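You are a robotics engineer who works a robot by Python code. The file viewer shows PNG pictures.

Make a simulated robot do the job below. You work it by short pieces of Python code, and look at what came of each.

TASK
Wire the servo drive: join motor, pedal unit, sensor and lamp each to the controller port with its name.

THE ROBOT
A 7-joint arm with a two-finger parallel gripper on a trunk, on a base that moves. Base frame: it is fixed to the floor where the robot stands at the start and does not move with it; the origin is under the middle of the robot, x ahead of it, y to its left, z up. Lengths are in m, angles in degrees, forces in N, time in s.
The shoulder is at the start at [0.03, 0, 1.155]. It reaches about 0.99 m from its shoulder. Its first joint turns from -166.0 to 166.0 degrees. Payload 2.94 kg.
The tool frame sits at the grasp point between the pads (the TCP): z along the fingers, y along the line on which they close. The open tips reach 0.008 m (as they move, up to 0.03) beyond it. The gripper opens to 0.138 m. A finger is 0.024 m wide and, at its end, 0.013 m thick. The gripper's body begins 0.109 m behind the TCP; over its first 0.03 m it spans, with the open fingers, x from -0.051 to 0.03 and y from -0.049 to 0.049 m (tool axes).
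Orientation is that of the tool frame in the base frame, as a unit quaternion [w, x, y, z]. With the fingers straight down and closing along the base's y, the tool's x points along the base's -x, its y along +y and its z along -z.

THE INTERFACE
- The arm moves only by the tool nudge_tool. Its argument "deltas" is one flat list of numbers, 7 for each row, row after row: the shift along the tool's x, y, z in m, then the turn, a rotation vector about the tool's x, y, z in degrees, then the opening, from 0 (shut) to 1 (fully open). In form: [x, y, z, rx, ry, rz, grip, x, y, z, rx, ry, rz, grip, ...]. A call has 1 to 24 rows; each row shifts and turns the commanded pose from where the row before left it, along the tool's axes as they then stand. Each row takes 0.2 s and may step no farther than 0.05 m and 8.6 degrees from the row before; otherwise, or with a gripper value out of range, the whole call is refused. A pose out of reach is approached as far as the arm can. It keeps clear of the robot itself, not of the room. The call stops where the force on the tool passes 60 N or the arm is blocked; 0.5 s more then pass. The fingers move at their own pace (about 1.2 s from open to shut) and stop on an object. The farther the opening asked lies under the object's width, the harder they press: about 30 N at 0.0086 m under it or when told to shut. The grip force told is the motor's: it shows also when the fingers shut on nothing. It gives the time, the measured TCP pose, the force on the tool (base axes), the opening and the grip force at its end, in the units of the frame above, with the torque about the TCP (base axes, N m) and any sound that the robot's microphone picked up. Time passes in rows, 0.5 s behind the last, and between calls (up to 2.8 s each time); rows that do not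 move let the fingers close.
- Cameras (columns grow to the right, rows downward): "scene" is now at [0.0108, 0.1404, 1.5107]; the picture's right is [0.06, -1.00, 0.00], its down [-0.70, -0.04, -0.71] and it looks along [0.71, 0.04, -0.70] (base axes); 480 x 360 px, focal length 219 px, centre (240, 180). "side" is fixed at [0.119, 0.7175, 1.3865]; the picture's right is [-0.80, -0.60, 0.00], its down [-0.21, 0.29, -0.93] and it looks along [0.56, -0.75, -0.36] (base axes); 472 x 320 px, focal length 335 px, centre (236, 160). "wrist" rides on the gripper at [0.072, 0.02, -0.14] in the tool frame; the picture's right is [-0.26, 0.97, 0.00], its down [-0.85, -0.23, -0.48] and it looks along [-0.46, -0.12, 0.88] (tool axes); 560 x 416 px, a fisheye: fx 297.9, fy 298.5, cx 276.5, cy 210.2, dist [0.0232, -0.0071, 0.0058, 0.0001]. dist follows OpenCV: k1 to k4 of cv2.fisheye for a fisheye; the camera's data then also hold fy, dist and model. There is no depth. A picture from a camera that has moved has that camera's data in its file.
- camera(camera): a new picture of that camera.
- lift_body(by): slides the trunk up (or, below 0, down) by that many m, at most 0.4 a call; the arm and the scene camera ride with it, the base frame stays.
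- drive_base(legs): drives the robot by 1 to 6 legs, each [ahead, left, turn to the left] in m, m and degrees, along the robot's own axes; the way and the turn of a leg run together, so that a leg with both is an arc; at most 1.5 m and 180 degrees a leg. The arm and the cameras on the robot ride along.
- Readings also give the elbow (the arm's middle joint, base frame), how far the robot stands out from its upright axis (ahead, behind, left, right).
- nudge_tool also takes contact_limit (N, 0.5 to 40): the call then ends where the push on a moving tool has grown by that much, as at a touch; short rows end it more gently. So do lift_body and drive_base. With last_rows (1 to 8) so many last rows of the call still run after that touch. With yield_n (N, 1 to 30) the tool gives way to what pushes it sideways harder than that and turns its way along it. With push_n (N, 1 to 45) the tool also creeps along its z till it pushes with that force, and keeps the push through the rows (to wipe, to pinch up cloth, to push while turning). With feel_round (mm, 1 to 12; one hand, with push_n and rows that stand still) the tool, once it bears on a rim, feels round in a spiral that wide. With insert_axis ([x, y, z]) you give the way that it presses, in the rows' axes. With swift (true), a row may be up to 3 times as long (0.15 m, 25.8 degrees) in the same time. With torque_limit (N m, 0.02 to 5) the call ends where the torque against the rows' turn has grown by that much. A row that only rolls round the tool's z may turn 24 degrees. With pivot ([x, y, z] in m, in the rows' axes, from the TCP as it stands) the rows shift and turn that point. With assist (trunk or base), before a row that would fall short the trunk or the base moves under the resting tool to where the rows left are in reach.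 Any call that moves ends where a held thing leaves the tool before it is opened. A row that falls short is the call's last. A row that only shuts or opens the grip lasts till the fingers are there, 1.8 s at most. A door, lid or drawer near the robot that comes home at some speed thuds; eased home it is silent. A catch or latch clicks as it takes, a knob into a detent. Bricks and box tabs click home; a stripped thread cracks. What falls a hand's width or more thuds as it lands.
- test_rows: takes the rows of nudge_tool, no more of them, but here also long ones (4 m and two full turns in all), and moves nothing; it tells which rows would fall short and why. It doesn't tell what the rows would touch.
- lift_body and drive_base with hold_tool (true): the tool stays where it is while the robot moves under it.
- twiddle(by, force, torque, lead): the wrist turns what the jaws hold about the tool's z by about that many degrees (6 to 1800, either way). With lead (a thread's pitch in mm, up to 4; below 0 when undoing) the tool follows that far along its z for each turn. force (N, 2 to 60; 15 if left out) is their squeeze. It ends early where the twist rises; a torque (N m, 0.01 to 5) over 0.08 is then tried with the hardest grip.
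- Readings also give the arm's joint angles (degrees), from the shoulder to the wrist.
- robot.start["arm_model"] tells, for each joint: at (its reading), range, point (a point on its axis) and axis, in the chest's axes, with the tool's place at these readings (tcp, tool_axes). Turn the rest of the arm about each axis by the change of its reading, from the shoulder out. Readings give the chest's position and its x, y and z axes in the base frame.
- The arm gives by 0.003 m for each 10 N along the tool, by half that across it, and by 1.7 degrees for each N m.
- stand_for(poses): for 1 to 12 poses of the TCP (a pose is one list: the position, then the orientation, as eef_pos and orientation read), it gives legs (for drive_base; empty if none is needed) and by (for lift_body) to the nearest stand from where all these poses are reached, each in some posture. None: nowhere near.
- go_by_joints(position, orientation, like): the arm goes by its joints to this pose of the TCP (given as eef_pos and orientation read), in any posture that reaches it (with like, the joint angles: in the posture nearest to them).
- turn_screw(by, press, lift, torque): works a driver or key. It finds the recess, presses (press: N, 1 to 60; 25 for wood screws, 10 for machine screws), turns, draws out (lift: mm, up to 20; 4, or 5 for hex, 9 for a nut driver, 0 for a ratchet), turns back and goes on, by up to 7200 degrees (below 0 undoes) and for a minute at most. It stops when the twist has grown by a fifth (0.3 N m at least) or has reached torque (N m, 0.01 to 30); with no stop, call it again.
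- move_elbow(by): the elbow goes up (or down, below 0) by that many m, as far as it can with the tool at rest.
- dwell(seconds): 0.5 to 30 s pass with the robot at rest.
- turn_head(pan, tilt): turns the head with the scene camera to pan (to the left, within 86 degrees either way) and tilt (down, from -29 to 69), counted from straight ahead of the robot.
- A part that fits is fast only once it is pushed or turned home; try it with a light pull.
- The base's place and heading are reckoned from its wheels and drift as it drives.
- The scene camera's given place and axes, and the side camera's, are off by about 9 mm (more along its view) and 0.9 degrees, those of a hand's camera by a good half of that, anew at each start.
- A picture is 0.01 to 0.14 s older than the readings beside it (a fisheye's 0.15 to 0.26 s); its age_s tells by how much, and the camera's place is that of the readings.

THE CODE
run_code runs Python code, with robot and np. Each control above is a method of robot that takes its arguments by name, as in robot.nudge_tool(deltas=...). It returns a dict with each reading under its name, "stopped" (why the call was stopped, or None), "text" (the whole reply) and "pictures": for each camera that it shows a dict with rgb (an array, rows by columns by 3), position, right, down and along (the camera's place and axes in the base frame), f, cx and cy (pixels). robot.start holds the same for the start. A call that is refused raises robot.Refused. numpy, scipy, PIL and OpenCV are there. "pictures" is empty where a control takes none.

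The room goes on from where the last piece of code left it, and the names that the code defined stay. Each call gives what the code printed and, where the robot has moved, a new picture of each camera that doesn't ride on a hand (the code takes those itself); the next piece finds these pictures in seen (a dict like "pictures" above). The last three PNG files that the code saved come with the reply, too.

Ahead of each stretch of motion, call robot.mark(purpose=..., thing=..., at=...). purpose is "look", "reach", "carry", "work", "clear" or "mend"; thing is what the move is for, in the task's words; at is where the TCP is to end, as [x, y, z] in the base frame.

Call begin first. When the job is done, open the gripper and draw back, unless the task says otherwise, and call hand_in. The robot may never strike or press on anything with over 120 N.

Request:
begin()

```text
The code runs in /workdir/runs/start0.
time: 0.0
eef_pos: [0.398, -0.1663, 1.3175]
orientation: [0.0, -0.001, 1.0, 0.0]
force: [-0.3, -0.6, 0.5]
wrist_torque: [0.04, -0.03, 0.02]
gripper_width: 0.1382
gripper_force: 0.0
joint angles: [-5.9, 5.0, -33.2, 78.5, 2.8, 97.2, -26.9]
elbow: [0.0935, -0.0134, 1.5108]
trunk travel left (down, up): [-0.375, 0.079]
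robot x, y, heading: [0.0018, 0.0015, -0.1]
stands out: [0.45, 0.283, 0.283, 0.283]
chest position: [0.0002, 0.0002, 1.155]
chest axes: [[1.0, 0.0, 0.0], [0.0, 1.0, 0.0], [0.0, 0.0, 1.0]]
head pan, tilt: [3.4, 44.4]
at 0 s; pictures: scene, side
```

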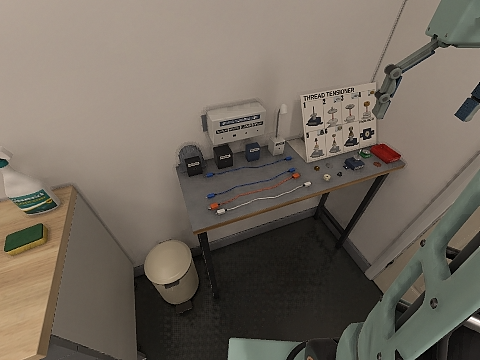

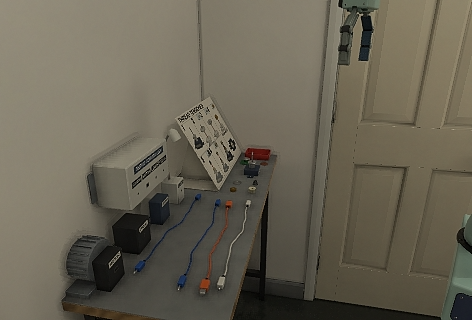

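```python
import numpy as np, cv2, json
from PIL import Image
s=robot.start
print(s.keys())
print(s['text'])
print(s['arm_model'])
for k,p in s['pictures'].items():
    print(k,{a:(b if a!='rgb' else b.shape) for a,b in p.items()})
def up(p,box,sc,name):
    im=Image.fromarray(p['rgb']).crop(box)
    im=im.resize((im.width*sc,im.height*sc),Image.LANCZOS); im.save(name)
up(s['pictures']['scene'],(165,80,325,240),7,'a.png')
up(s['pictures']['side'],(50,110,290,320),5,'b.png')
w=robot.camera(camera='wrist')
print(w['text'])
Image.fromarray(w['pictures']['wrist']['rgb']).save('c.png')
```

```text
dict_keys(['stopped', 'text', 'time', 'eef_pos', 'orientation', 'force', 'wrist_torque', 'gripper_width', 'gripper_force', 'joint angles', 'elbow', 'trunk travel left (down, up)', 'robot x, y, heading', 'stands out', 'chest position', 'chest axes', 'head pan, tilt', 'pictures', 'arm_model'])
time: 0.0
eef_pos: [0.398, -0.1663, 1.3175]
orientation: [0.0, -0.001, 1.0, 0.0]
force: [-0.3, -0.6, 0.5]
wrist_torque: [0.04, -0.03, 0.02]
gripper_width: 0.1382
gripper_force: 0.0
joint angles: [-5.9, 5.0, -33.2, 78.5, 2.8, 97.2, -26.9]
elbow: [0.0935, -0.0134, 1.5108]
trunk travel left (down, up): [-0.375, 0.079]
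robot x, y, heading: [0.0018, 0.0015, -0.1]
stands out: [0.45, 0.283, 0.283, 0.283]
chest position: [0.0002, 0.0002, 1.155]
chest axes: [[1.0, 0.0, 0.0], [0.0, 1.0, 0.0], [0.0, 0.0, 1.0]]
head pan, tilt: [3.4, 44.4]
{'at': [-5.87, 5.05, -33.17, 78.53, 2.76, 97.22, -26.86], 'range': [[-164.0, 164.0], [-84.0, 118.0], [-147.0, 147.0], [2.0, 147.0], [-164.0, 164.0], [-115.0, 115.0], [-172.0, 172.0]], 'point': [[0.03, 0.0, -0.14], [0.03, 0.0, 0.0], [0.0395, 0.001, 0.1076], [0.0918, -0.0125, 0.3561], [0.1879, -0.0592, 0.4041], [0.3985, -0.1658, 0.4341], [0.3985, -0.1659, 0.3641]], 'axis': [[0.0, 0.0, -1.0], [-0.1023, 0.9948, 0.0], [0.0875, 0.009, 0.9961], [0.4565, 0.8884, -0.0481], [0.8851, -0.448, 0.1259], [0.4516, 0.8922, -0.0003], [0.0002, -0.0005, -1.0]], 'slides': [False, False, False, False, False, False, False], 'tcp': [0.3986, -0.166, 0.1621], 'tool_axes': [[-1.0, -0.0002, -0.0002], [-0.0002, 1.0, -0.0005], [0.0002, -0.0005, -1.0]]}
scene {'position': array([0.0108, 0.1404, 1.5107]), 'right': array([ 0.0588, -0.9983,  0.    ]), 'down': array([-0.6986, -0.0412, -0.7143]), 'along': array([ 0.713 ,  0.042 , -0.6999]), 'f': 219.4, 'cx': 240.0, 'cy': 180.0, 'age_s': 0.015, 'rgb': (360, 480, 3)}
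wrist {'position': array([ 0.3267, -0.1454,  1.4559]), 'right': array([ 0.2603,  0.9655, -0.    ]), 'down': array([ 0.8494, -0.229 ,  0.4757]), 'along': array([ 0.4593, -0.1239, -0.8797]), 'f': 297.9, 'cx': 276.5, 'cy': 210.2, 'fy': 298.5, 'dist': array([ 0.0232, -0.0071,  0.0058,  0.0001]), 'model': 'fisheye', 'age_s': 0.237, 'rgb': (416, 560, 3)}
side {'position': array([0.119 , 0.7175, 1.3865]), 'right': array([-0.8025, -0.5967,  0.    ]), 'down': array([-0.2139,  0.2877, -0.9335]), 'along': array([ 0.557 , -0.7492, -0.3585]), 'f': 334.6, 'cx': 236.0, 'cy': 160.0, 'age_s': 0.048, 'rgb': (320, 472, 3)}
taken
at 0 s; pictures: a.png, b.png, c.png
```

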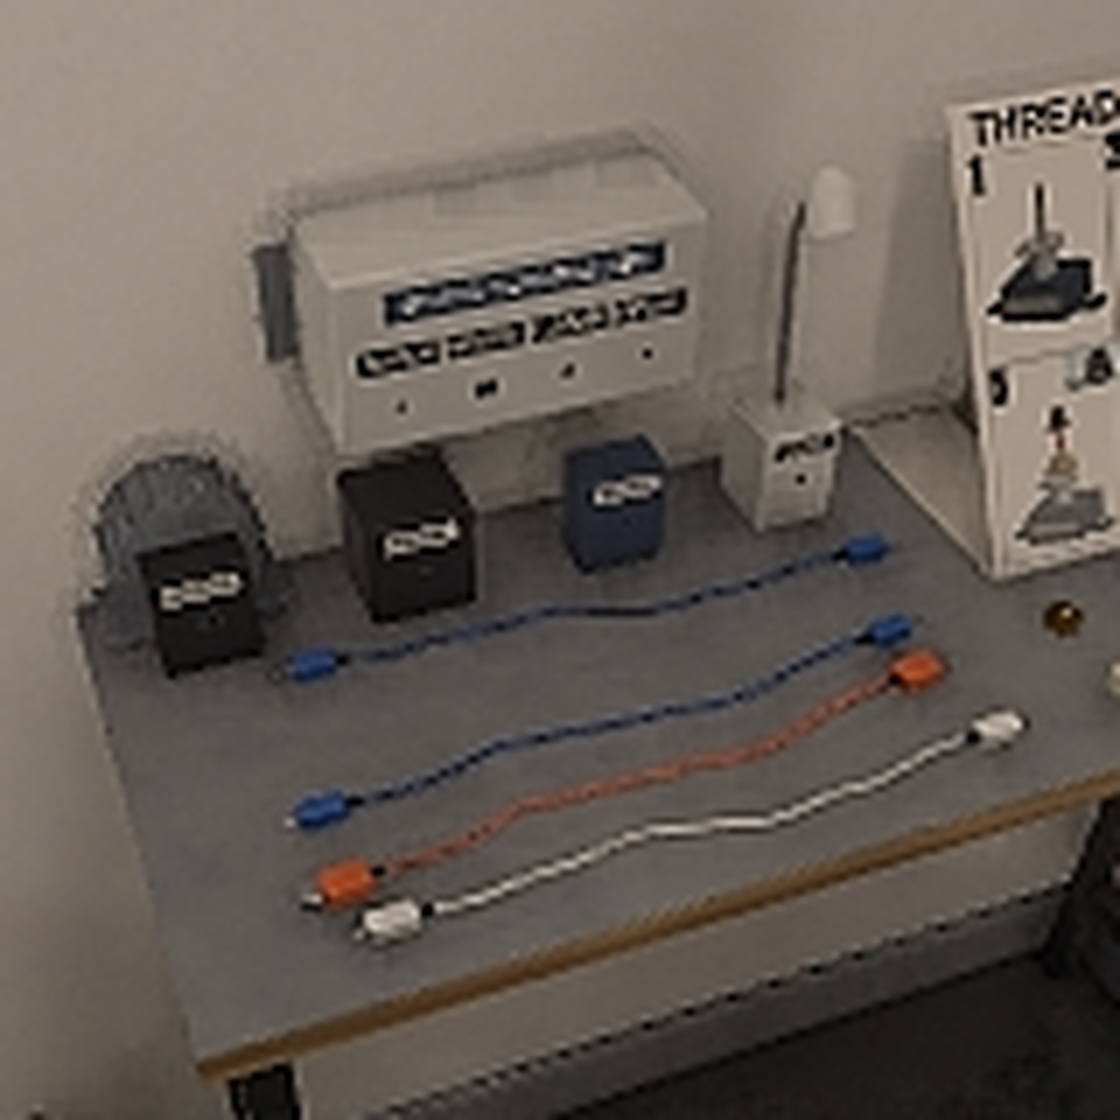

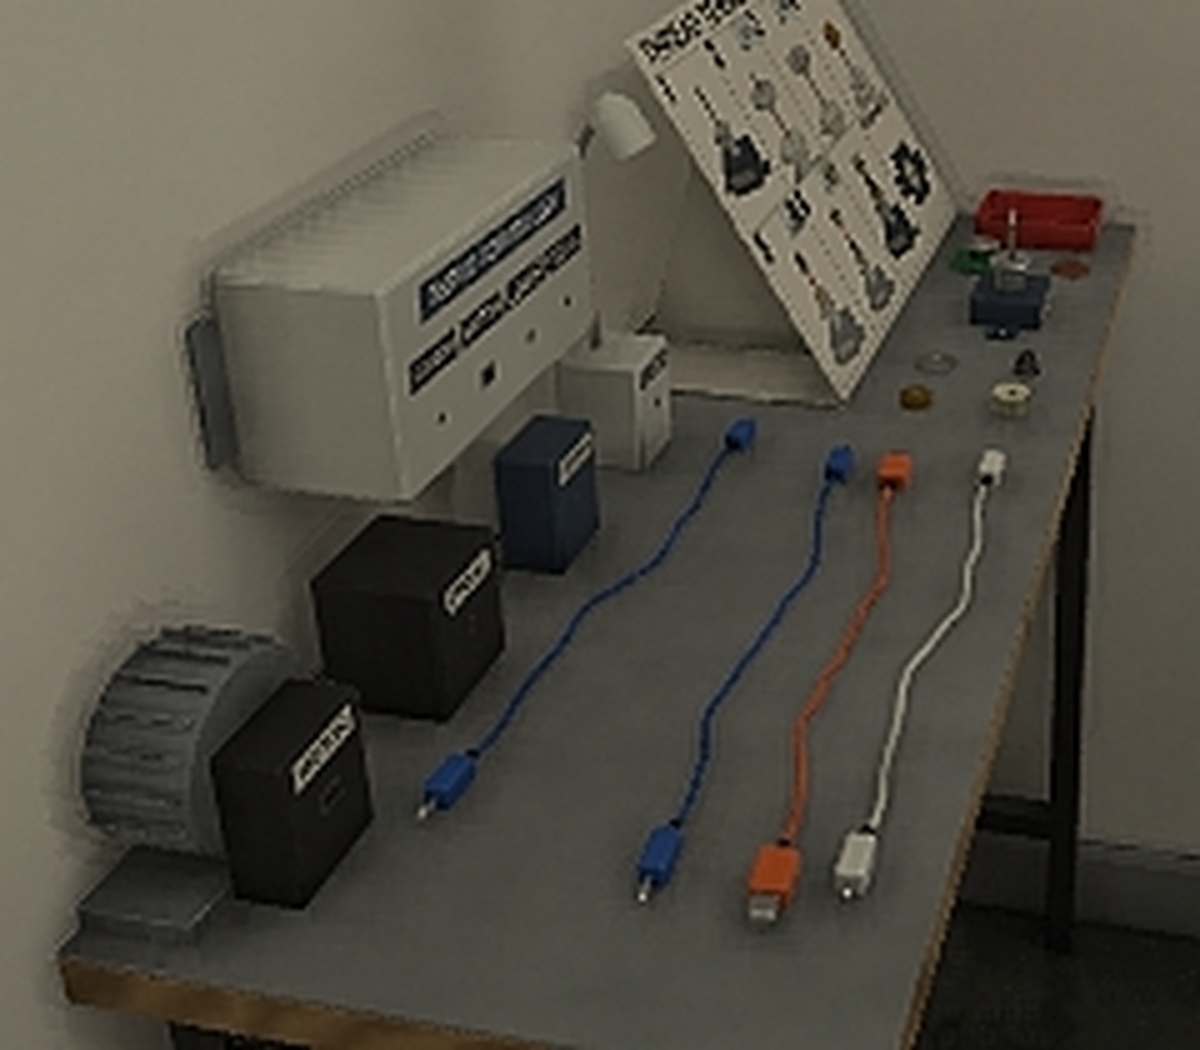

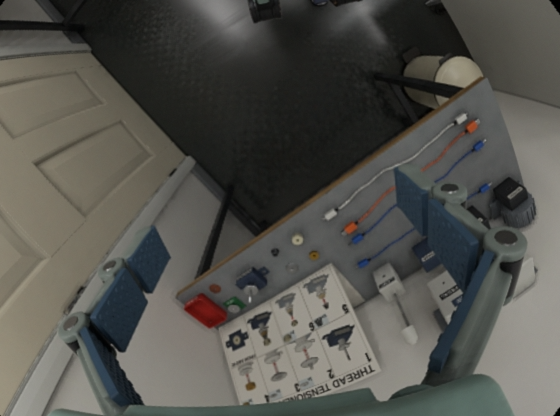

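```python
from scipy.spatial.transform import Rotation as Rot
from scipy.optimize import least_squares
np.set_printoptions(precision=4,suppress=True,linewidth=160)
S0=s['pictures']['scene']; D0=s['pictures']['side']; W0=w['pictures']['wrist']
def camR(p): 
    M=np.array([p['right'],p['down'],p['along']],float).T
    U,_,V=np.linalg.svd(M); return U@V
def ray(p,u,v):
    if p.get('model')=='fisheye':
        x=(u-p['cx'])/p['f']; y=(v-p['cy'])/p['fy']; td=np.hypot(x,y); k=p['dist']; t=td
        for _ in range(10): t=td/(1+k[0]*t**2+k[1]*t**4+k[2]*t**6+k[3]*t**8)
        d=np.array([x/td*np.sin(t),y/td*np.sin(t),np.cos(t)]) if td>1e-9 else np.array([0,0,1.])
    else:
        d=np.array([(u-p['cx'])/p['f'],(v-p['cy'])/p['f'],1.]); d/=np.linalg.norm(d)
    return np.array(p['position'],float),camR(p)@d
def proj(p,X):
    X=np.asarray(X,float)
    c=(X-p['position'])@camR(p)
    if p.get('model')=='fisheye':
        r=np.hypot(c[...,0],c[...,1])+1e-12; t=np.arctan2(r,c[...,2]); k=p['dist']
        td=t*(1+k[0]*t**2+k[1]*t**4+k[2]*t**6+k[3]*t**8)
        return np.stack([p['cx']+p['f']*td*c[...,0]/r,p['cy']+p['fy']*td*c[...,1]/r],-1)
    return np.stack([p['cx']+p['f']*c[...,0]/c[...,2],p['cy']+p['f']*c[...,1]/c[...,2]],-1)
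def tri(obs):
    A=np.zeros((3,3));b=np.zeros(3)
    for p,u,v in obs:
        o,d=ray(p,u,v);M=np.eye(3)-np.outer(d,d);A+=M;b+=M@o
    X=np.linalg.solve(A,b)
    return X,[np.round(proj(p,X)-[u,v],1).tolist() for p,u,v in obs]
def onz(p,u,v,z):
    o,d=ray(p,u,v);return o+d*(z-o[2])/d[2]
a=lambda x,y:(S0,165+x/7-.5,80+y/7-.5)
b=lambda x,y:(D0,50+x/5-.5,110+y/5-.5)
pts={'b1L':(a(312,665),b(450,780)),'b1R':(a(865,549),b(741,434)),'b2L':(a(320,811),b(660,853)),'b2R':(a(888,630),b(840,463)),
'oL':(a(344,881),b(775,873)),'oR':(a(917,669),b(895,470)),'wL':(a(391,920),b(856,860)),'wR':(a(997,728),b(992,465)),
'c1':(a(402,407),b(442,417)),'c2':(a(486,388),b(488,374)),'c3':(a(569,371),b(531,336)),'c4':(a(647,353),b(567,301)),
'lamp':(a(801,479),b(657,403)),'motor':(a(210,621),b(333,797)),'pedal':(a(427,571),b(473,625)),
'cTL':(a(332,287),b(382,293)),'cBL':(a(343,452),b(403,498)),'cTR':(a(706,212),b(578,148)),'tabBL':(a(80,615),b(60,958)),'card':(a(995,577),b(843,402))}
P0={}
for k,o in pts.items():
    X,e=tri(o);P0[k]=X;print(k,X,e)
up(W0,(300,60,560,360),4,'c.png')
```

```text
b1L [0.7105 0.3184 0.8505] [[0.0, -0.1], [0.1, 0.1]]
b1R [ 0.8497 -0.0414  0.8492] [[0.0, -0.0], [0.0, 0.0]]
b2L [0.5895 0.2942 0.8508] [[0.0, -0.2], [0.2, 0.4]]
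b2R [ 0.7653 -0.0478  0.8506] [[0.0, -0.1], [0.1, 0.1]]
oL [0.5381 0.2728 0.8517] [[0.0, -0.1], [0.1, 0.2]]
oR [ 0.7294 -0.0621  0.8505] [[0.0, -0.1], [0.1, 0.1]]
wL [0.5141 0.244  0.851 ] [[0.0, -0.2], [0.2, 0.3]]
wR [ 0.6791 -0.1036  0.8519] [[0.0, -0.3], [0.2, 0.3]]
c1 [0.7665 0.2589 1.0077] [[-0.0, -0.2], [0.1, 0.2]]
c2 [0.789  0.2115 1.0076] [[-0.0, -0.1], [0.1, 0.1]]
c3 [0.8113 0.1631 1.0068] [[-0.0, -0.0], [0.0, 0.0]]
c4 [0.834  0.1163 1.0068] [[-0.0, -0.0], [0.0, 0.0]]
lamp [0.8838 0.0039 0.8812] [[-0.0, -0.0], [0.0, 0.0]]
motor [0.7128 0.3795 0.8804] [[0.0, 0.2], [-0.2, -0.4]]
pedal [0.7723 0.2508 0.8792] [[-0.0, -0.0], [0.0, 0.1]]
cTL [0.7564 0.2911 1.0889] [[0.0, 0.0], [-0.0, -0.0]]
cBL [0.7559 0.2942 0.9815] [[-0.0, -0.0], [0.0, 0.1]]
cTR [0.8482 0.0869 1.0916] [[0.0, 0.2], [-0.1, -0.2]]
tabBL [0.7673 0.4854 0.8347] [[-0.0, -0.2], [0.2, 0.3]]
card [ 0.8279 -0.1267  0.8468] [[0.0, -0.1], [0.0, 0.1]]
at 0 s; pictures: c.png
```

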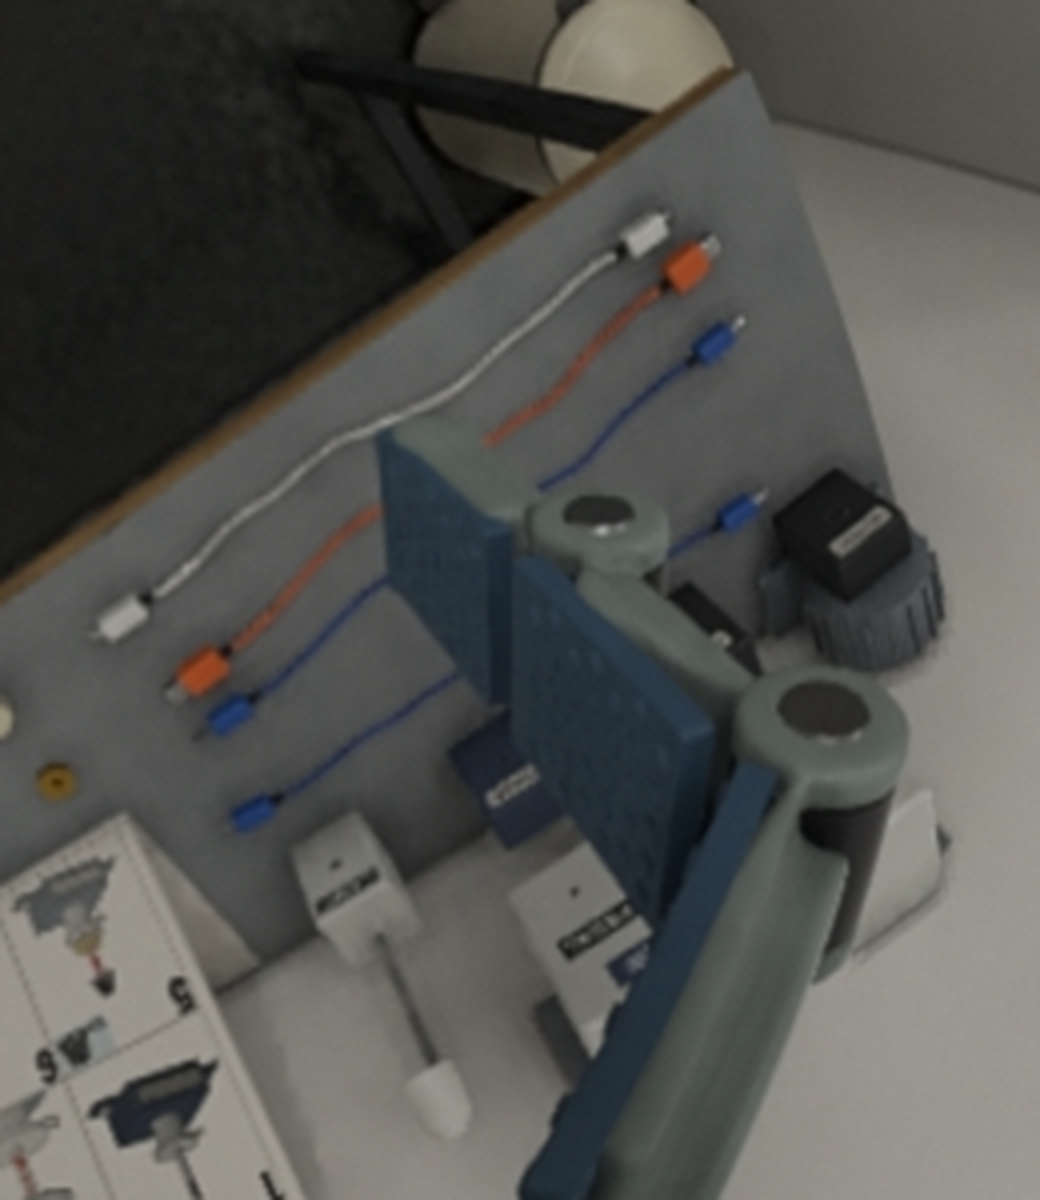

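```python
yaw0=np.degrees(np.arctan2(P0['c4'][0]-P0['c1'][0],-(P0['c4'][1]-P0['c1'][1])))
print(yaw0, np.degrees(np.arctan2(P0['lamp'][0]-P0['motor'][0],-(P0['lamp'][1]-P0['motor'][1]))))
yawB=25.0
def Rz(d): return Rot.from_euler('z',d,degrees=True).as_matrix()
RB=Rz(yawB)
toB=lambda X:np.asarray(X)@RB
frB=lambda X:np.asarray(X)@RB.T
for k,X in P0.items(): print(k,toB(X))
for n,(x,y) in {'frontL':(205,1072),'frontR':(1110,775)}.items():
    print(n,toB(onz(*a(x,y),0.843)))
for n,o in {'sensBL':(a(588,573),b(557,572)),'lamphead':(a(830,205),b(622,125)),'cardTL':(a(947,106),b(627,42)),'cTLback':(a(292,218),b(215,283))}.items():
    X,e=tri(o);print(n,toB(X),e)
def Rtool(az,th):
    # plug axis at azimuth az (bench frame), fingers leaning by th so that they point down and along the plug
    n=np.array([np.cos(np.radians(az)),np.sin(np.radians(az)),0]);u=np.array([0,0,1.]);t=np.radians(th)
    z=np.sin(t)*n-np.cos(t)*u;x=-np.cos(t)*n-np.sin(t)*u
    return RB@np.array([x,np.cross(z,x),z]).T
def quat(R):
    q=Rot.from_matrix(R).as_quat();return [q[3],q[0],q[1],q[2]]
def Rq(q): return Rot.from_quat([q[1],q[2],q[3],q[0]]).as_matrix()
AM=s['arm_model']
def fk(q):
    T=np.eye(4);pts=[]
    for i in range(7):
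        ax=np.array(AM['axis'][i]);ax=ax/np.linalg.norm(ax);p=np.array(AM['point'][i])
        pts.append(T[:3,:3]@p+T[:3,3])
        R=Rot.from_rotvec(ax*np.radians(q[i]-AM['at'][i])).as_matrix();A=np.eye(4);A[:3,:3]=R;A[:3,3]=p-R@p;T=T@A
    return T[:3,:3]@AM['tcp']+T[:3,3],T[:3,:3]@np.array(AM['tool_axes']).T,np.array(pts)
lim=np.array(AM['range'])
def ik(pB,RtB,standB,q0,zc=1.155):
    pc=np.array(pB)-[standB[0],standB[1],zc]
    def f(q):
        p,R,_=fk(q);return np.r_[(p-pc)*100,Rot.from_matrix(R@RtB.T).as_rotvec()*30,(q-q0)*0.0005,q[2]*0.001]
    r=least_squares(f,q0,bounds=(lim[:,0],lim[:,1]));return r.x,np.linalg.norm(r.fun[:6])
for st in [(0.10,-0.18),(0.15,-0.18),(0.19,-0.18)]:
    print(st)
    for k,az in [('b1R',-90),('wR',-90),('wL',90),('b2L',90),('motor',0),('lamp',0),('c2',0),('c4',0)]:
        R=RB.T@Rtool(az,28);p=toB(P0[k])-0.02*R[:,2]
        if az==0:p[0]-=0.015
        q,e=ik(p,R,st,np.array([0,30,0,80,0,60,az*0.]));print(' ',k,np.round(q),round(e,2))
up(D0,(325,0,395,80),10,'a.png'); up(S0,(360,0,480,140),7,'b.png')
```

```text
25.35548045218113 24.475860296422745
b1L [ 0.7784 -0.0117  0.8505]
b1R [ 0.7526 -0.3966  0.8492]
b2L [0.6586 0.0175 0.8508]
b2R [ 0.6734 -0.3667  0.8506]
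oL [0.603  0.0199 0.8517]
oR [ 0.6349 -0.3645  0.8505]
wL [0.569  0.0038 0.851 ]
wR [ 0.5717 -0.3809  0.8519]
c1 [ 0.8041 -0.0893  1.0077]
c2 [ 0.8045 -0.1418  1.0076]
c3 [ 0.8042 -0.195   1.0068]
c4 [ 0.8051 -0.247   1.0068]
lamp [ 0.8026 -0.37    0.8812]
motor [0.8064 0.0427 0.8804]
pedal [ 0.806  -0.0991  0.8792]
cTL [ 0.8086 -0.0558  1.0889]
cBL [ 0.8094 -0.0528  0.9815]
cTR [ 0.8054 -0.2797  1.0916]
tabBL [0.9006 0.1157 0.8347]
card [ 0.6967 -0.4647  0.8468]
frontL [0.5178 0.1184 0.843 ]
frontR [ 0.5192 -0.4267  0.843 ]
sensBL [ 0.8112 -0.2154  0.8396] [[-0.0, -0.3], [0.2, 0.4]]
lamphead [ 0.8128 -0.3677  1.0781] [[-0.0, -0.2], [0.1, 0.2]]
cardTL [ 0.8455 -0.464   1.1088] [[0.0, 0.2], [-0.1, -0.2]]
cTLback [ 0.8971 -0.0576  1.0864] [[0.0, 0.1], [-0.1, -0.2]]
(0.1, -0.18)
  b1R [ -1.  62. -15.  67. -19.  50.  96.] 0.0
  wR [-18.  45. -32. 113. -15.  24.  98.] 0.0
  wL [  20.   45.   32.  114.   15.   24. -100.] 0.0
  b2L [   9.   51.   21.   94.   20.   36. -101.] 0.0
  motor [-30.  50. -10.  85. -11.  20.  35.] 0.0
  lamp [ 27.  48.  10.  89.   9.  17. -30.] 0.0
  c2 [-5. 32. -1. 94. -3. 26.  7.] 0.0
  c4 [  9.  33.   2.  93.   5.  27. -12.] 0.0
(0.15, -0.18)
  b1R [ -4.  56. -18.  82. -19.  42.  98.] 0.0
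  wR [-25.  45. -40. 123.  -2.  17.  87.] 0.0
  wL [ 28.  45.  41. 124.   3.  18. -89.] 0.0
  b2L [  13.   47.   26.  105.   18.   29. -101.] 0.0
  motor [-36.  45. -15.  96.  -9.  14.  36.] 0.0
  lamp [ 33.  44.  15. 100.   6.  11. -30.] 0.0
  c2 [ -6.  25.  -1. 105.  -4.  22.   8.] 0.0
  c4 [ 10.  26.   2. 104.   7.  22. -14.] 0.0
(0.19, -0.18)
  b1R [ -7.  52. -21.  92. -19.  36.  99.] 0.0
  wR [-30.  45. -45. 130.  10.  12.  75.] 0.0
  wL [ 33.  44.  46. 131.  -9.  13. -78.] 0.0
  b2L [ 19.  45.  32. 114.  14.  24. -98.] 0.0
  motor [-42.  42. -19. 105.  -6.  10.  36.] 0.0
  lamp [ 39.  40.  19. 108.   2.   7. -28.] 0.0
  c2 [ -7.  20.  -2. 113.  -6.  19.  10.] 0.0
  c4 [ 11.  21.   3. 112.   9.  19. -17.] 0.0
at 0 s; pictures: a.png, b.png
```

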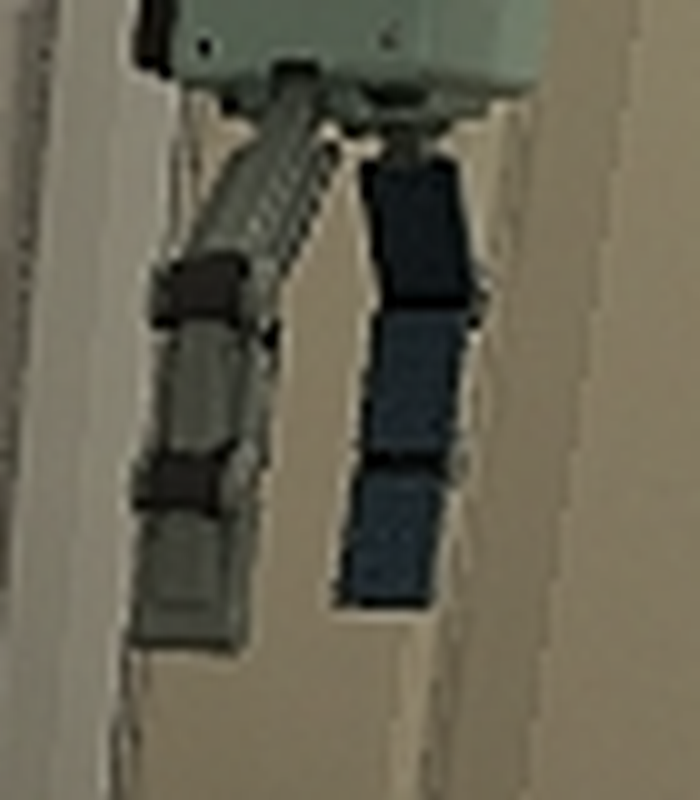

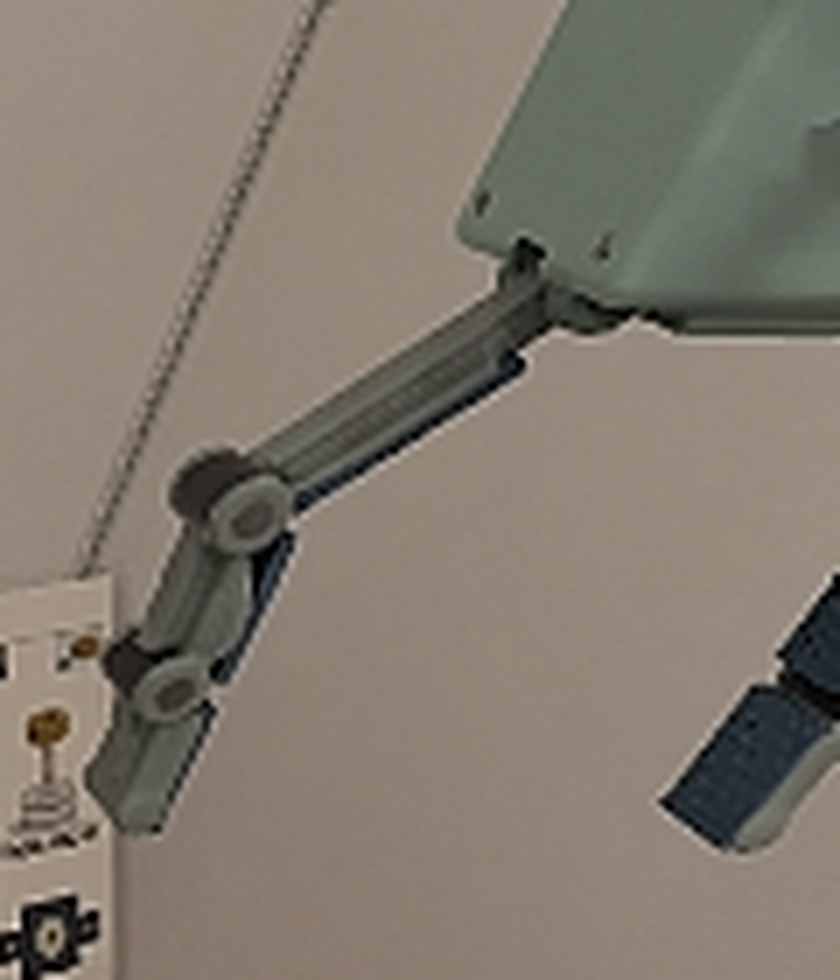

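```python
for st,zc in [((0.10,-0.18),1.05),((0.10,-0.18),0.95),((0.14,-0.18),1.0),((0.14,-0.18),0.93)]:
    print(st,zc)
    for k,az in [('b1R',-90),('wR',-90),('wL',90),('b2L',90),('motor',0),('lamp',0),('c2',0),('c4',0)]:
        R=RB.T@Rtool(az,28);p=toB(P0[k])-0.02*R[:,2]
        if az==0:p[0]-=0.015
        q,e=ik(p,R,st,np.array([0,30,0,80,0,60,az*0.]),zc);print(' ',k,np.round(q),round(e,2))
```

```text
(0.1, -0.18) 1.05
  b1R [  1.  52. -12.  67. -21.  59.  93.] 0.0
  wR [ -3.  28. -14. 113. -34.  41. 107.] 0.0
  wL [   5.   27.   14.  114.   34.   41. -109.] 0.0
  b2L [   4.   38.   14.   94.   26.   48. -100.] 0.0
  motor [-26.  40.  -5.  83. -15.  31.  34.] 0.0
  lamp [ 23.  38.   5.  87.  13.  29. -31.] 0.0
  c2 [-4. 25. -0. 86. -3. 41.  6.] 0.0
  c4 [  8.  26.   0.  85.   5.  41. -10.] 0.0
(0.1, -0.18) 0.95
  b1R [  2.  46. -10.  61. -22.  70.  88.] 0.0
  wR [  2.  18.  -8. 108. -32.  55. 100.] 0.0
  wL [   0.   17.    7.  109.   32.   55. -102.] 0.0
  b2L [  1.  30.  10.  89.  26.  60. -95.] 0.0
  motor [-24.  34.  -2.  77. -14.  44.  31.] 0.0
  lamp [ 21.  31.   2.  81.  12.  42. -27.] 0.0
  c2 [-4. 23. -0. 73. -2. 56.  5.] 0.0
  c4 [ 7. 24.  0. 72.  4. 56. -9.] 0.0
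(0.14, -0.18) 1.0
  b1R [  0.  42. -12.  77. -23.  59.  93.] 0.0
  wR [  1.  17.  -9. 119. -36.  46. 106.] 0.0
  wL [   1.   16.    8.  120.   36.   47. -109.] 0.0
  b2L [   2.   28.   11.  101.   29.   51. -101.] 0.0
  motor [-27.  31.  -3.  90. -17.  34.  37.] 0.0
  lamp [ 24.  29.   3.  94.  16.  32. -33.] 0.0
  c2 [-4. 17.  0. 90. -3. 45.  6.] 0.0
  c4 [  8.  18.  -0.  89.   5.  46. -11.] 0.0
(0.14, -0.18) 0.93
  b1R [  2.  38. -10.  72. -23.  67.  89.] 0.0
  wR [  4.  10.  -5. 114. -33.  56.  99.] 0.0
  wL [  -2.   10.    5.  115.   33.   56. -102.] 0.0
  b2L [ -0.  23.   9.  97.  28.  60. -96.] 0.0
  motor [-26.  27.  -1.  84. -16.  44.  33.] 0.0
  lamp [ 22.  25.   1.  88.  14.  42. -30.] 0.0
  c2 [-4. 16.  0. 80. -3. 56.  5.] 0.0
  c4 [  8.  17.  -0.  79.   5.  57. -10.] 0.0
at 0 s; pictures: none, as the robot has not moved
```

```python
tgt=frB([0.14,-0.18,0]);leg=Rz(-12.5)@tgt/0.992
robot.mark(purpose='reach',thing='cables on the bench',at=(tgt+RB@np.array([0.398,-0.166,0])+[0,0,1.14]).tolist())
r=robot.drive_base(legs=[[float(leg[0]),float(leg[1]),25.0]]);print(r['text'])
r=robot.lift_body(by=-0.18);print(r['text'])
```

```text
time: 2.2
eef_pos: [0.6301, -0.0862, 1.3163]
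orientation: [0.0, -0.217, 0.976, 0.001]
force: [0.4, 1.0, 0.3]
wrist_torque: [-0.01, -0.02, -0.02]
gripper_width: 0.1382
gripper_force: 0.1
joint angles: [-5.9, 5.0, -33.2, 78.5, 2.8, 97.2, -26.9]
elbow: [0.2854, -0.0737, 1.5116]
trunk travel left (down, up): [-0.375, 0.079]
robot x, y, heading: [0.1968, -0.105, 25.2]
stands out: [0.45, 0.283, 0.283, 0.283]
chest position: [0.1982, -0.105, 1.1552]
chest axes: [[0.9056, 0.4241, -0.0002], [-0.4241, 0.9056, 0.0001], [0.0002, 0.0, 1.0]]
head pan, tilt: [3.4, 44.4]
time: 4.8
eef_pos: [0.6303, -0.0864, 1.1376]
orientation: [0.0, -0.217, 0.976, 0.001]
force: [-0.7, 0.6, 0.1]
wrist_torque: [0.02, 0.0, -0.03]
gripper_width: 0.1382
gripper_force: 0.2
joint angles: [-6.0, 4.9, -33.2, 79.0, 2.7, 96.8, -26.8]
elbow: [0.2872, -0.0765, 1.3332]
trunk travel left (down, up): [-0.195, 0.259]
robot x, y, heading: [0.1972, -0.1052, 25.2]
stands out: [0.449, 0.283, 0.283, 0.283]
chest position: [0.1993, -0.1046, 0.9775]
chest axes: [[0.9055, 0.4244, 0.0], [-0.4244, 0.9055, 0.0], [0.0, 0.0, 1.0]]
head pan, tilt: [3.4, 44.4]
at 5 s; pictures: scene, side
```

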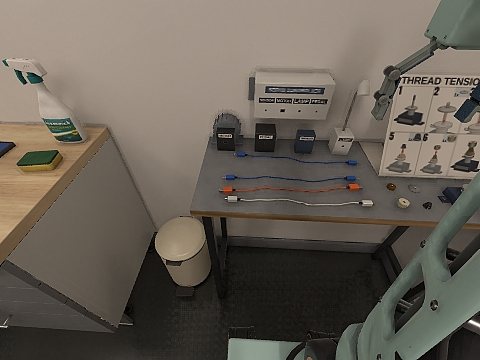

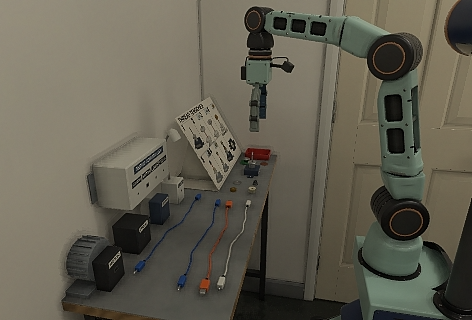

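```python
S1=seen['scene'];D1=seen['side']
def cam(n): return robot.camera(camera=n)['pictures'][n]
def avg(n,k=6):
    ps=[cam(n) for _ in range(k)];p=dict(ps[-1]);p['rgb']=np.mean([q['rgb'].astype(float) for q in ps],0).round().astype(np.uint8);return p
W1=avg('wrist');S1=avg('scene');D1=avg('side')
def up(p,box,sc,name,g=1.0,rot=0):
    A=p['rgb']
    if g!=1: A=(255*(A/255.)**g).astype(np.uint8)
    im=Image.fromarray(A).crop(box)
    im=im.resize((int(im.width*sc),int(im.height*sc)),Image.BICUBIC)
    if rot: im=im.rotate(rot,expand=True)
    im.save(name)
up(S1,(200,60,390,215),7,'a.png',0.8);up(W1,(0,0,560,416),2.5,'b.png',0.8);up(D1,(230,0,320,140),7,'c.png',0.8)
r=robot.camera(camera='wrist');print(r.keys(),r['text'])
```

```text
dict_keys(['stopped', 'text', 'taken', 'pictures']) taken
at 5 s; pictures: a.png, b.png, c.png
```

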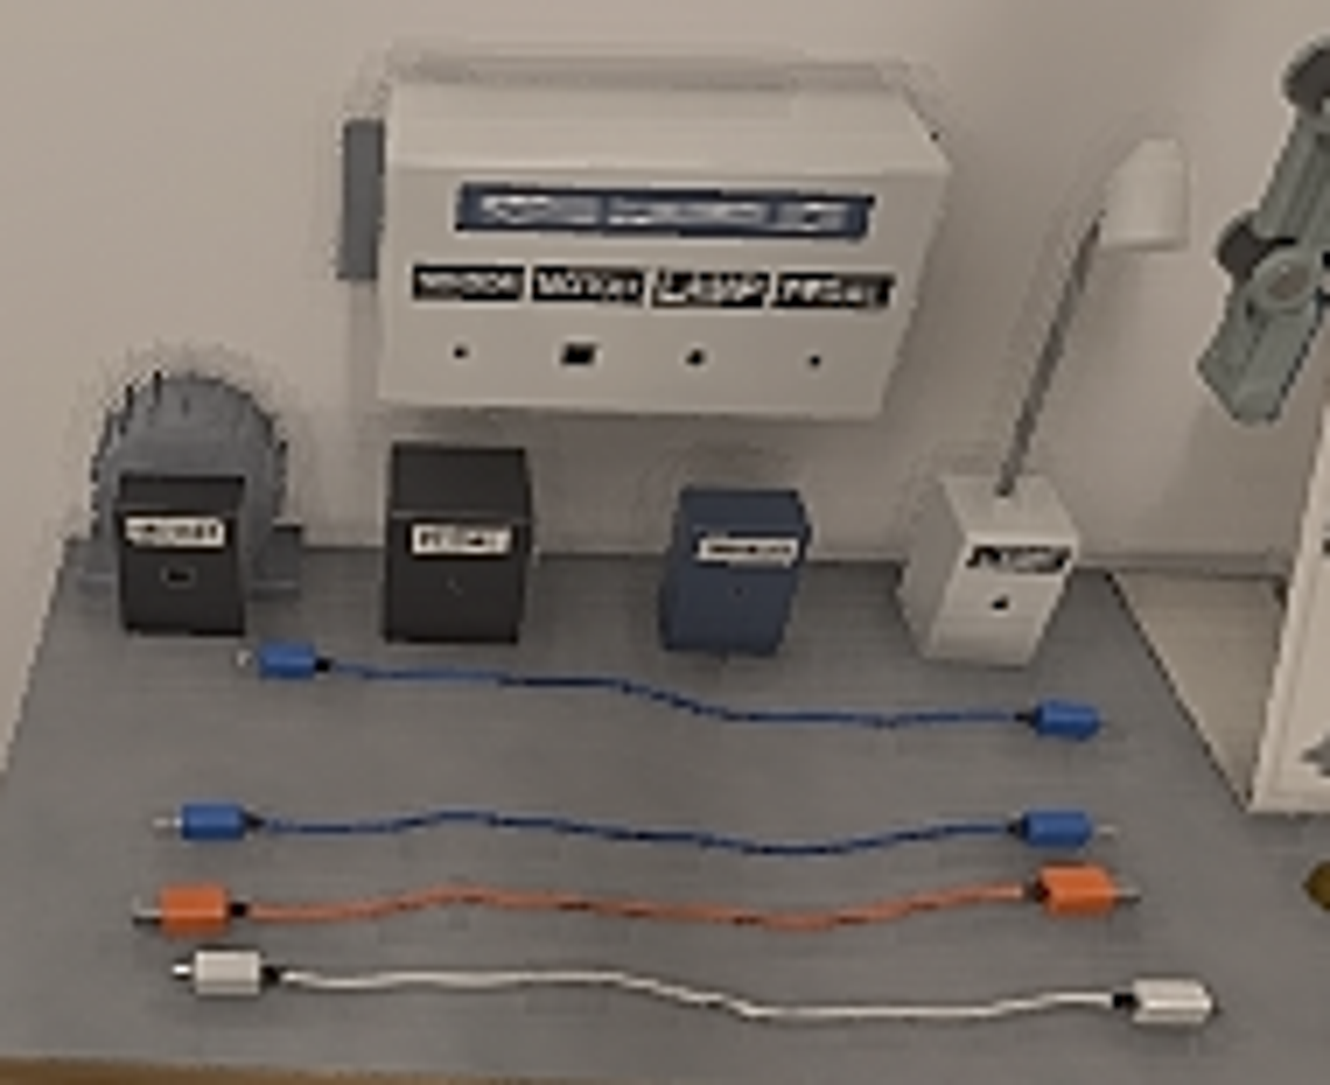

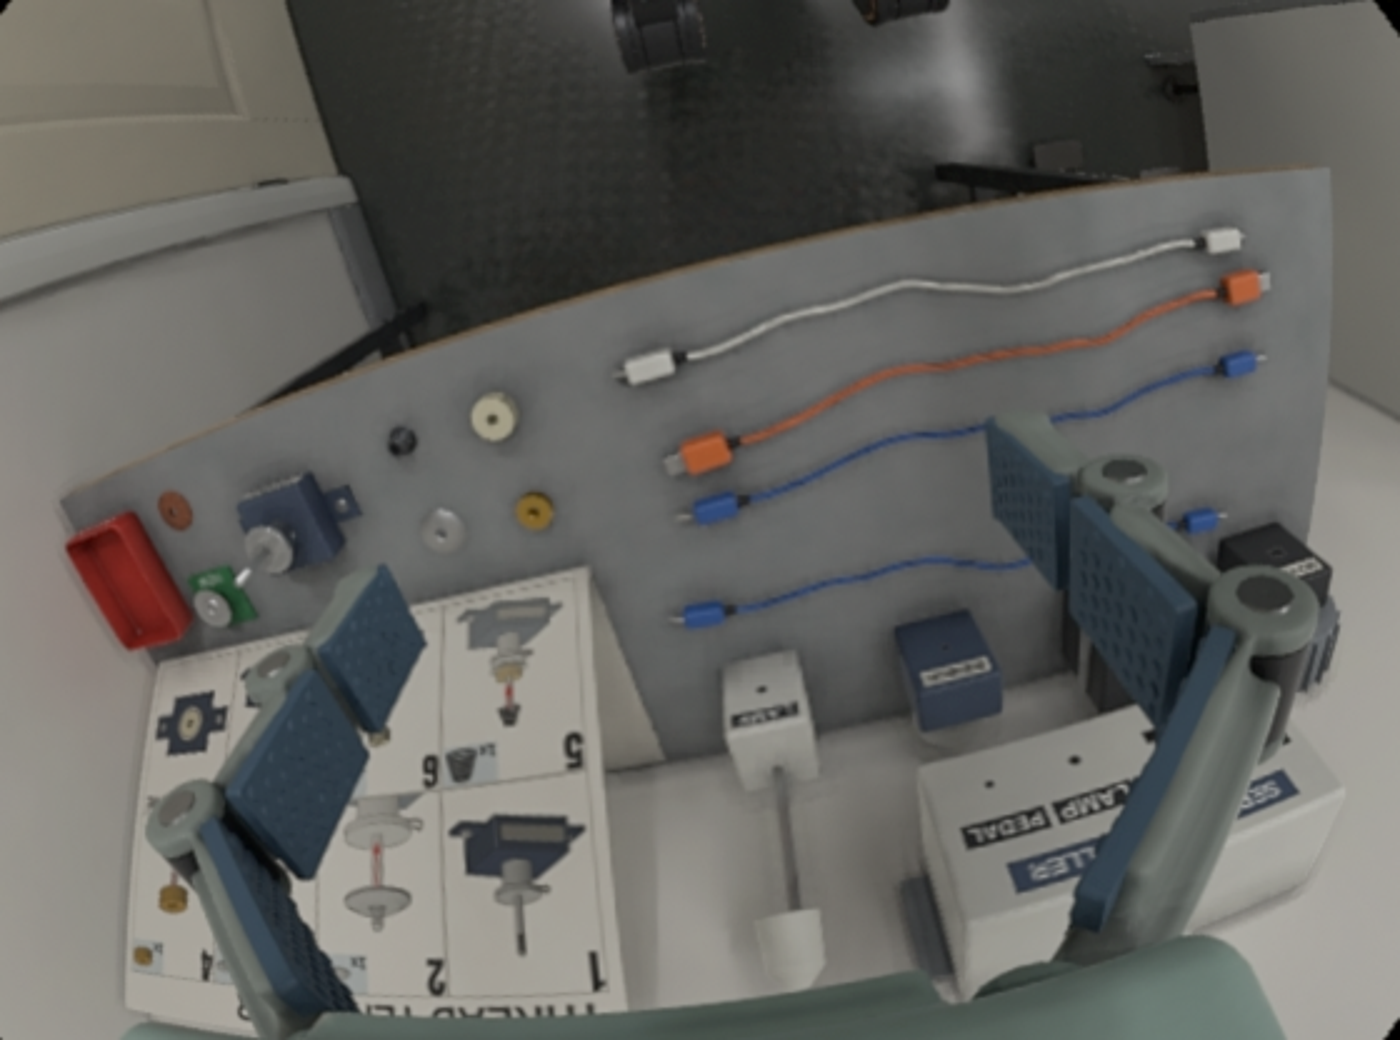

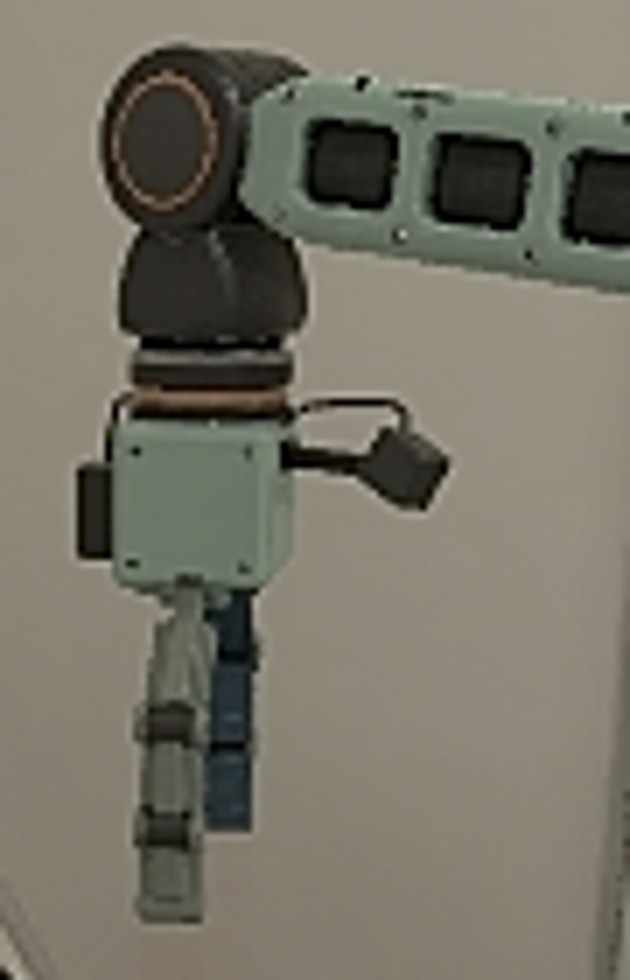

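```python
from PIL import ImageDraw
last=robot.start
# nominal hand-camera mount in the tool frame
Rt0=Rq(s['orientation']);
Rc_nom=Rt0.T@camR(W0);tc_nom=Rt0.T@(W0['position']-np.array(s['eef_pos']))
print(Rc_nom,tc_nom)
HE=np.zeros(6)   # correction of the mount: shift (tool axes), rotvec (camera axes)
def fix(p,he=None):
    he=HE if he is None else he
    if p.get('model')!='fisheye':return p
    Rc=camR(p);Rt=Rc@Rc_nom.T
    R2=Rc@Rot.from_rotvec(he[3:]).as_matrix()
    q=dict(p);q['position']=np.array(p['position'])+Rt@he[:3];q['right'],q['down'],q['along']=R2.T
    return q
def ortho(p,plane,val,ra,rb,res=0.0002,g=0.8,grid=0.01,name=None,marks=()):
    # plane 'z': picture up=+X, right=-Y (ra: X range, rb: Y range); plane 'x': up=+z (ra: z range), right=-Y
    p=fix(p)
    A=np.arange(ra[1],ra[0],-res);B=np.arange(rb[1],rb[0],-res)
    AA,BB=np.meshgrid(A,B,indexing='ij');C=np.full_like(AA,val)
    X=np.stack([AA,BB,C],-1) if plane=='z' else np.stack([C,BB,AA],-1)
    uv=proj(p,frB(X)).astype(np.float32)
    I=cv2.remap((255*(p['rgb']/255.)**g).astype(np.float32),uv[...,0],uv[...,1],cv2.INTER_CUBIC)
    im=Image.fromarray(np.clip(I,0,255).astype(np.uint8));d=ImageDraw.Draw(im)
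    if grid:
        for v in np.arange(np.ceil(ra[0]/grid),ra[1]/grid)*grid:
            y=(ra[1]-v)/res;d.line([(0,y),(10,y)],fill=(255,255,0));d.text((12,y-5),'%.3f'%v,fill=(255,255,0))
            for u in np.arange(np.ceil(rb[0]/grid),rb[1]/grid)*grid:
                x=(rb[1]-u)/res;d.ellipse([x-1,y-1,x+1,y+1],fill=(255,255,0))
        for u in np.arange(np.ceil(rb[0]/grid),rb[1]/grid)*grid:
            x=(rb[1]-u)/res;d.text((x-15,0),'%.3f'%u,fill=(255,255,0))
    for m in marks:
        m=np.atleast_2d(m);xy=[((rb[1]-q[1])/res,(ra[1]-q[0])/res) for q in m]
        if len(xy)==1:
            x,y=xy[0];d.line([(x-6,y),(x+6,y)],fill=(0,255,0));d.line([(x,y-6),(x,y+6)],fill=(0,255,0))
        else: d.line(xy,fill=(0,255,0))
    if name: im.save(name)
    return im
ortho(W1,'z',0.851,(0.54,0.80),(-0.44,-0.30),0.0002,name='a.png')
ortho(W1,'z',0.851,(0.54,0.80),(-0.06,0.08),0.0002,name='b.png')
ortho(W1,'x',0.805,(0.83,1.12),(-0.42,-0.10),0.00025,grid=0.02,name='c.png')
# gripper body corner
for u,v in [(1245/2.5,950/2.5),(1285/2.5,1035/2.5)]:
    o,d=ray(W0,u,v);o=Rt0.T@(o-s['eef_pos']);d=Rt0.T@d;print(o+d*(0.03-o[0])/d[0])
```

```text
[[-0.2623 -0.8488 -0.459 ]
 [ 0.965  -0.2307 -0.1248]
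 [ 0.     -0.4757  0.8796]] [ 0.0713  0.021  -0.1384]
[ 0.03    0.0414 -0.1237]
[ 0.03    0.0414 -0.1294]
at 5 s; pictures: a.png, b.png, c.png
```

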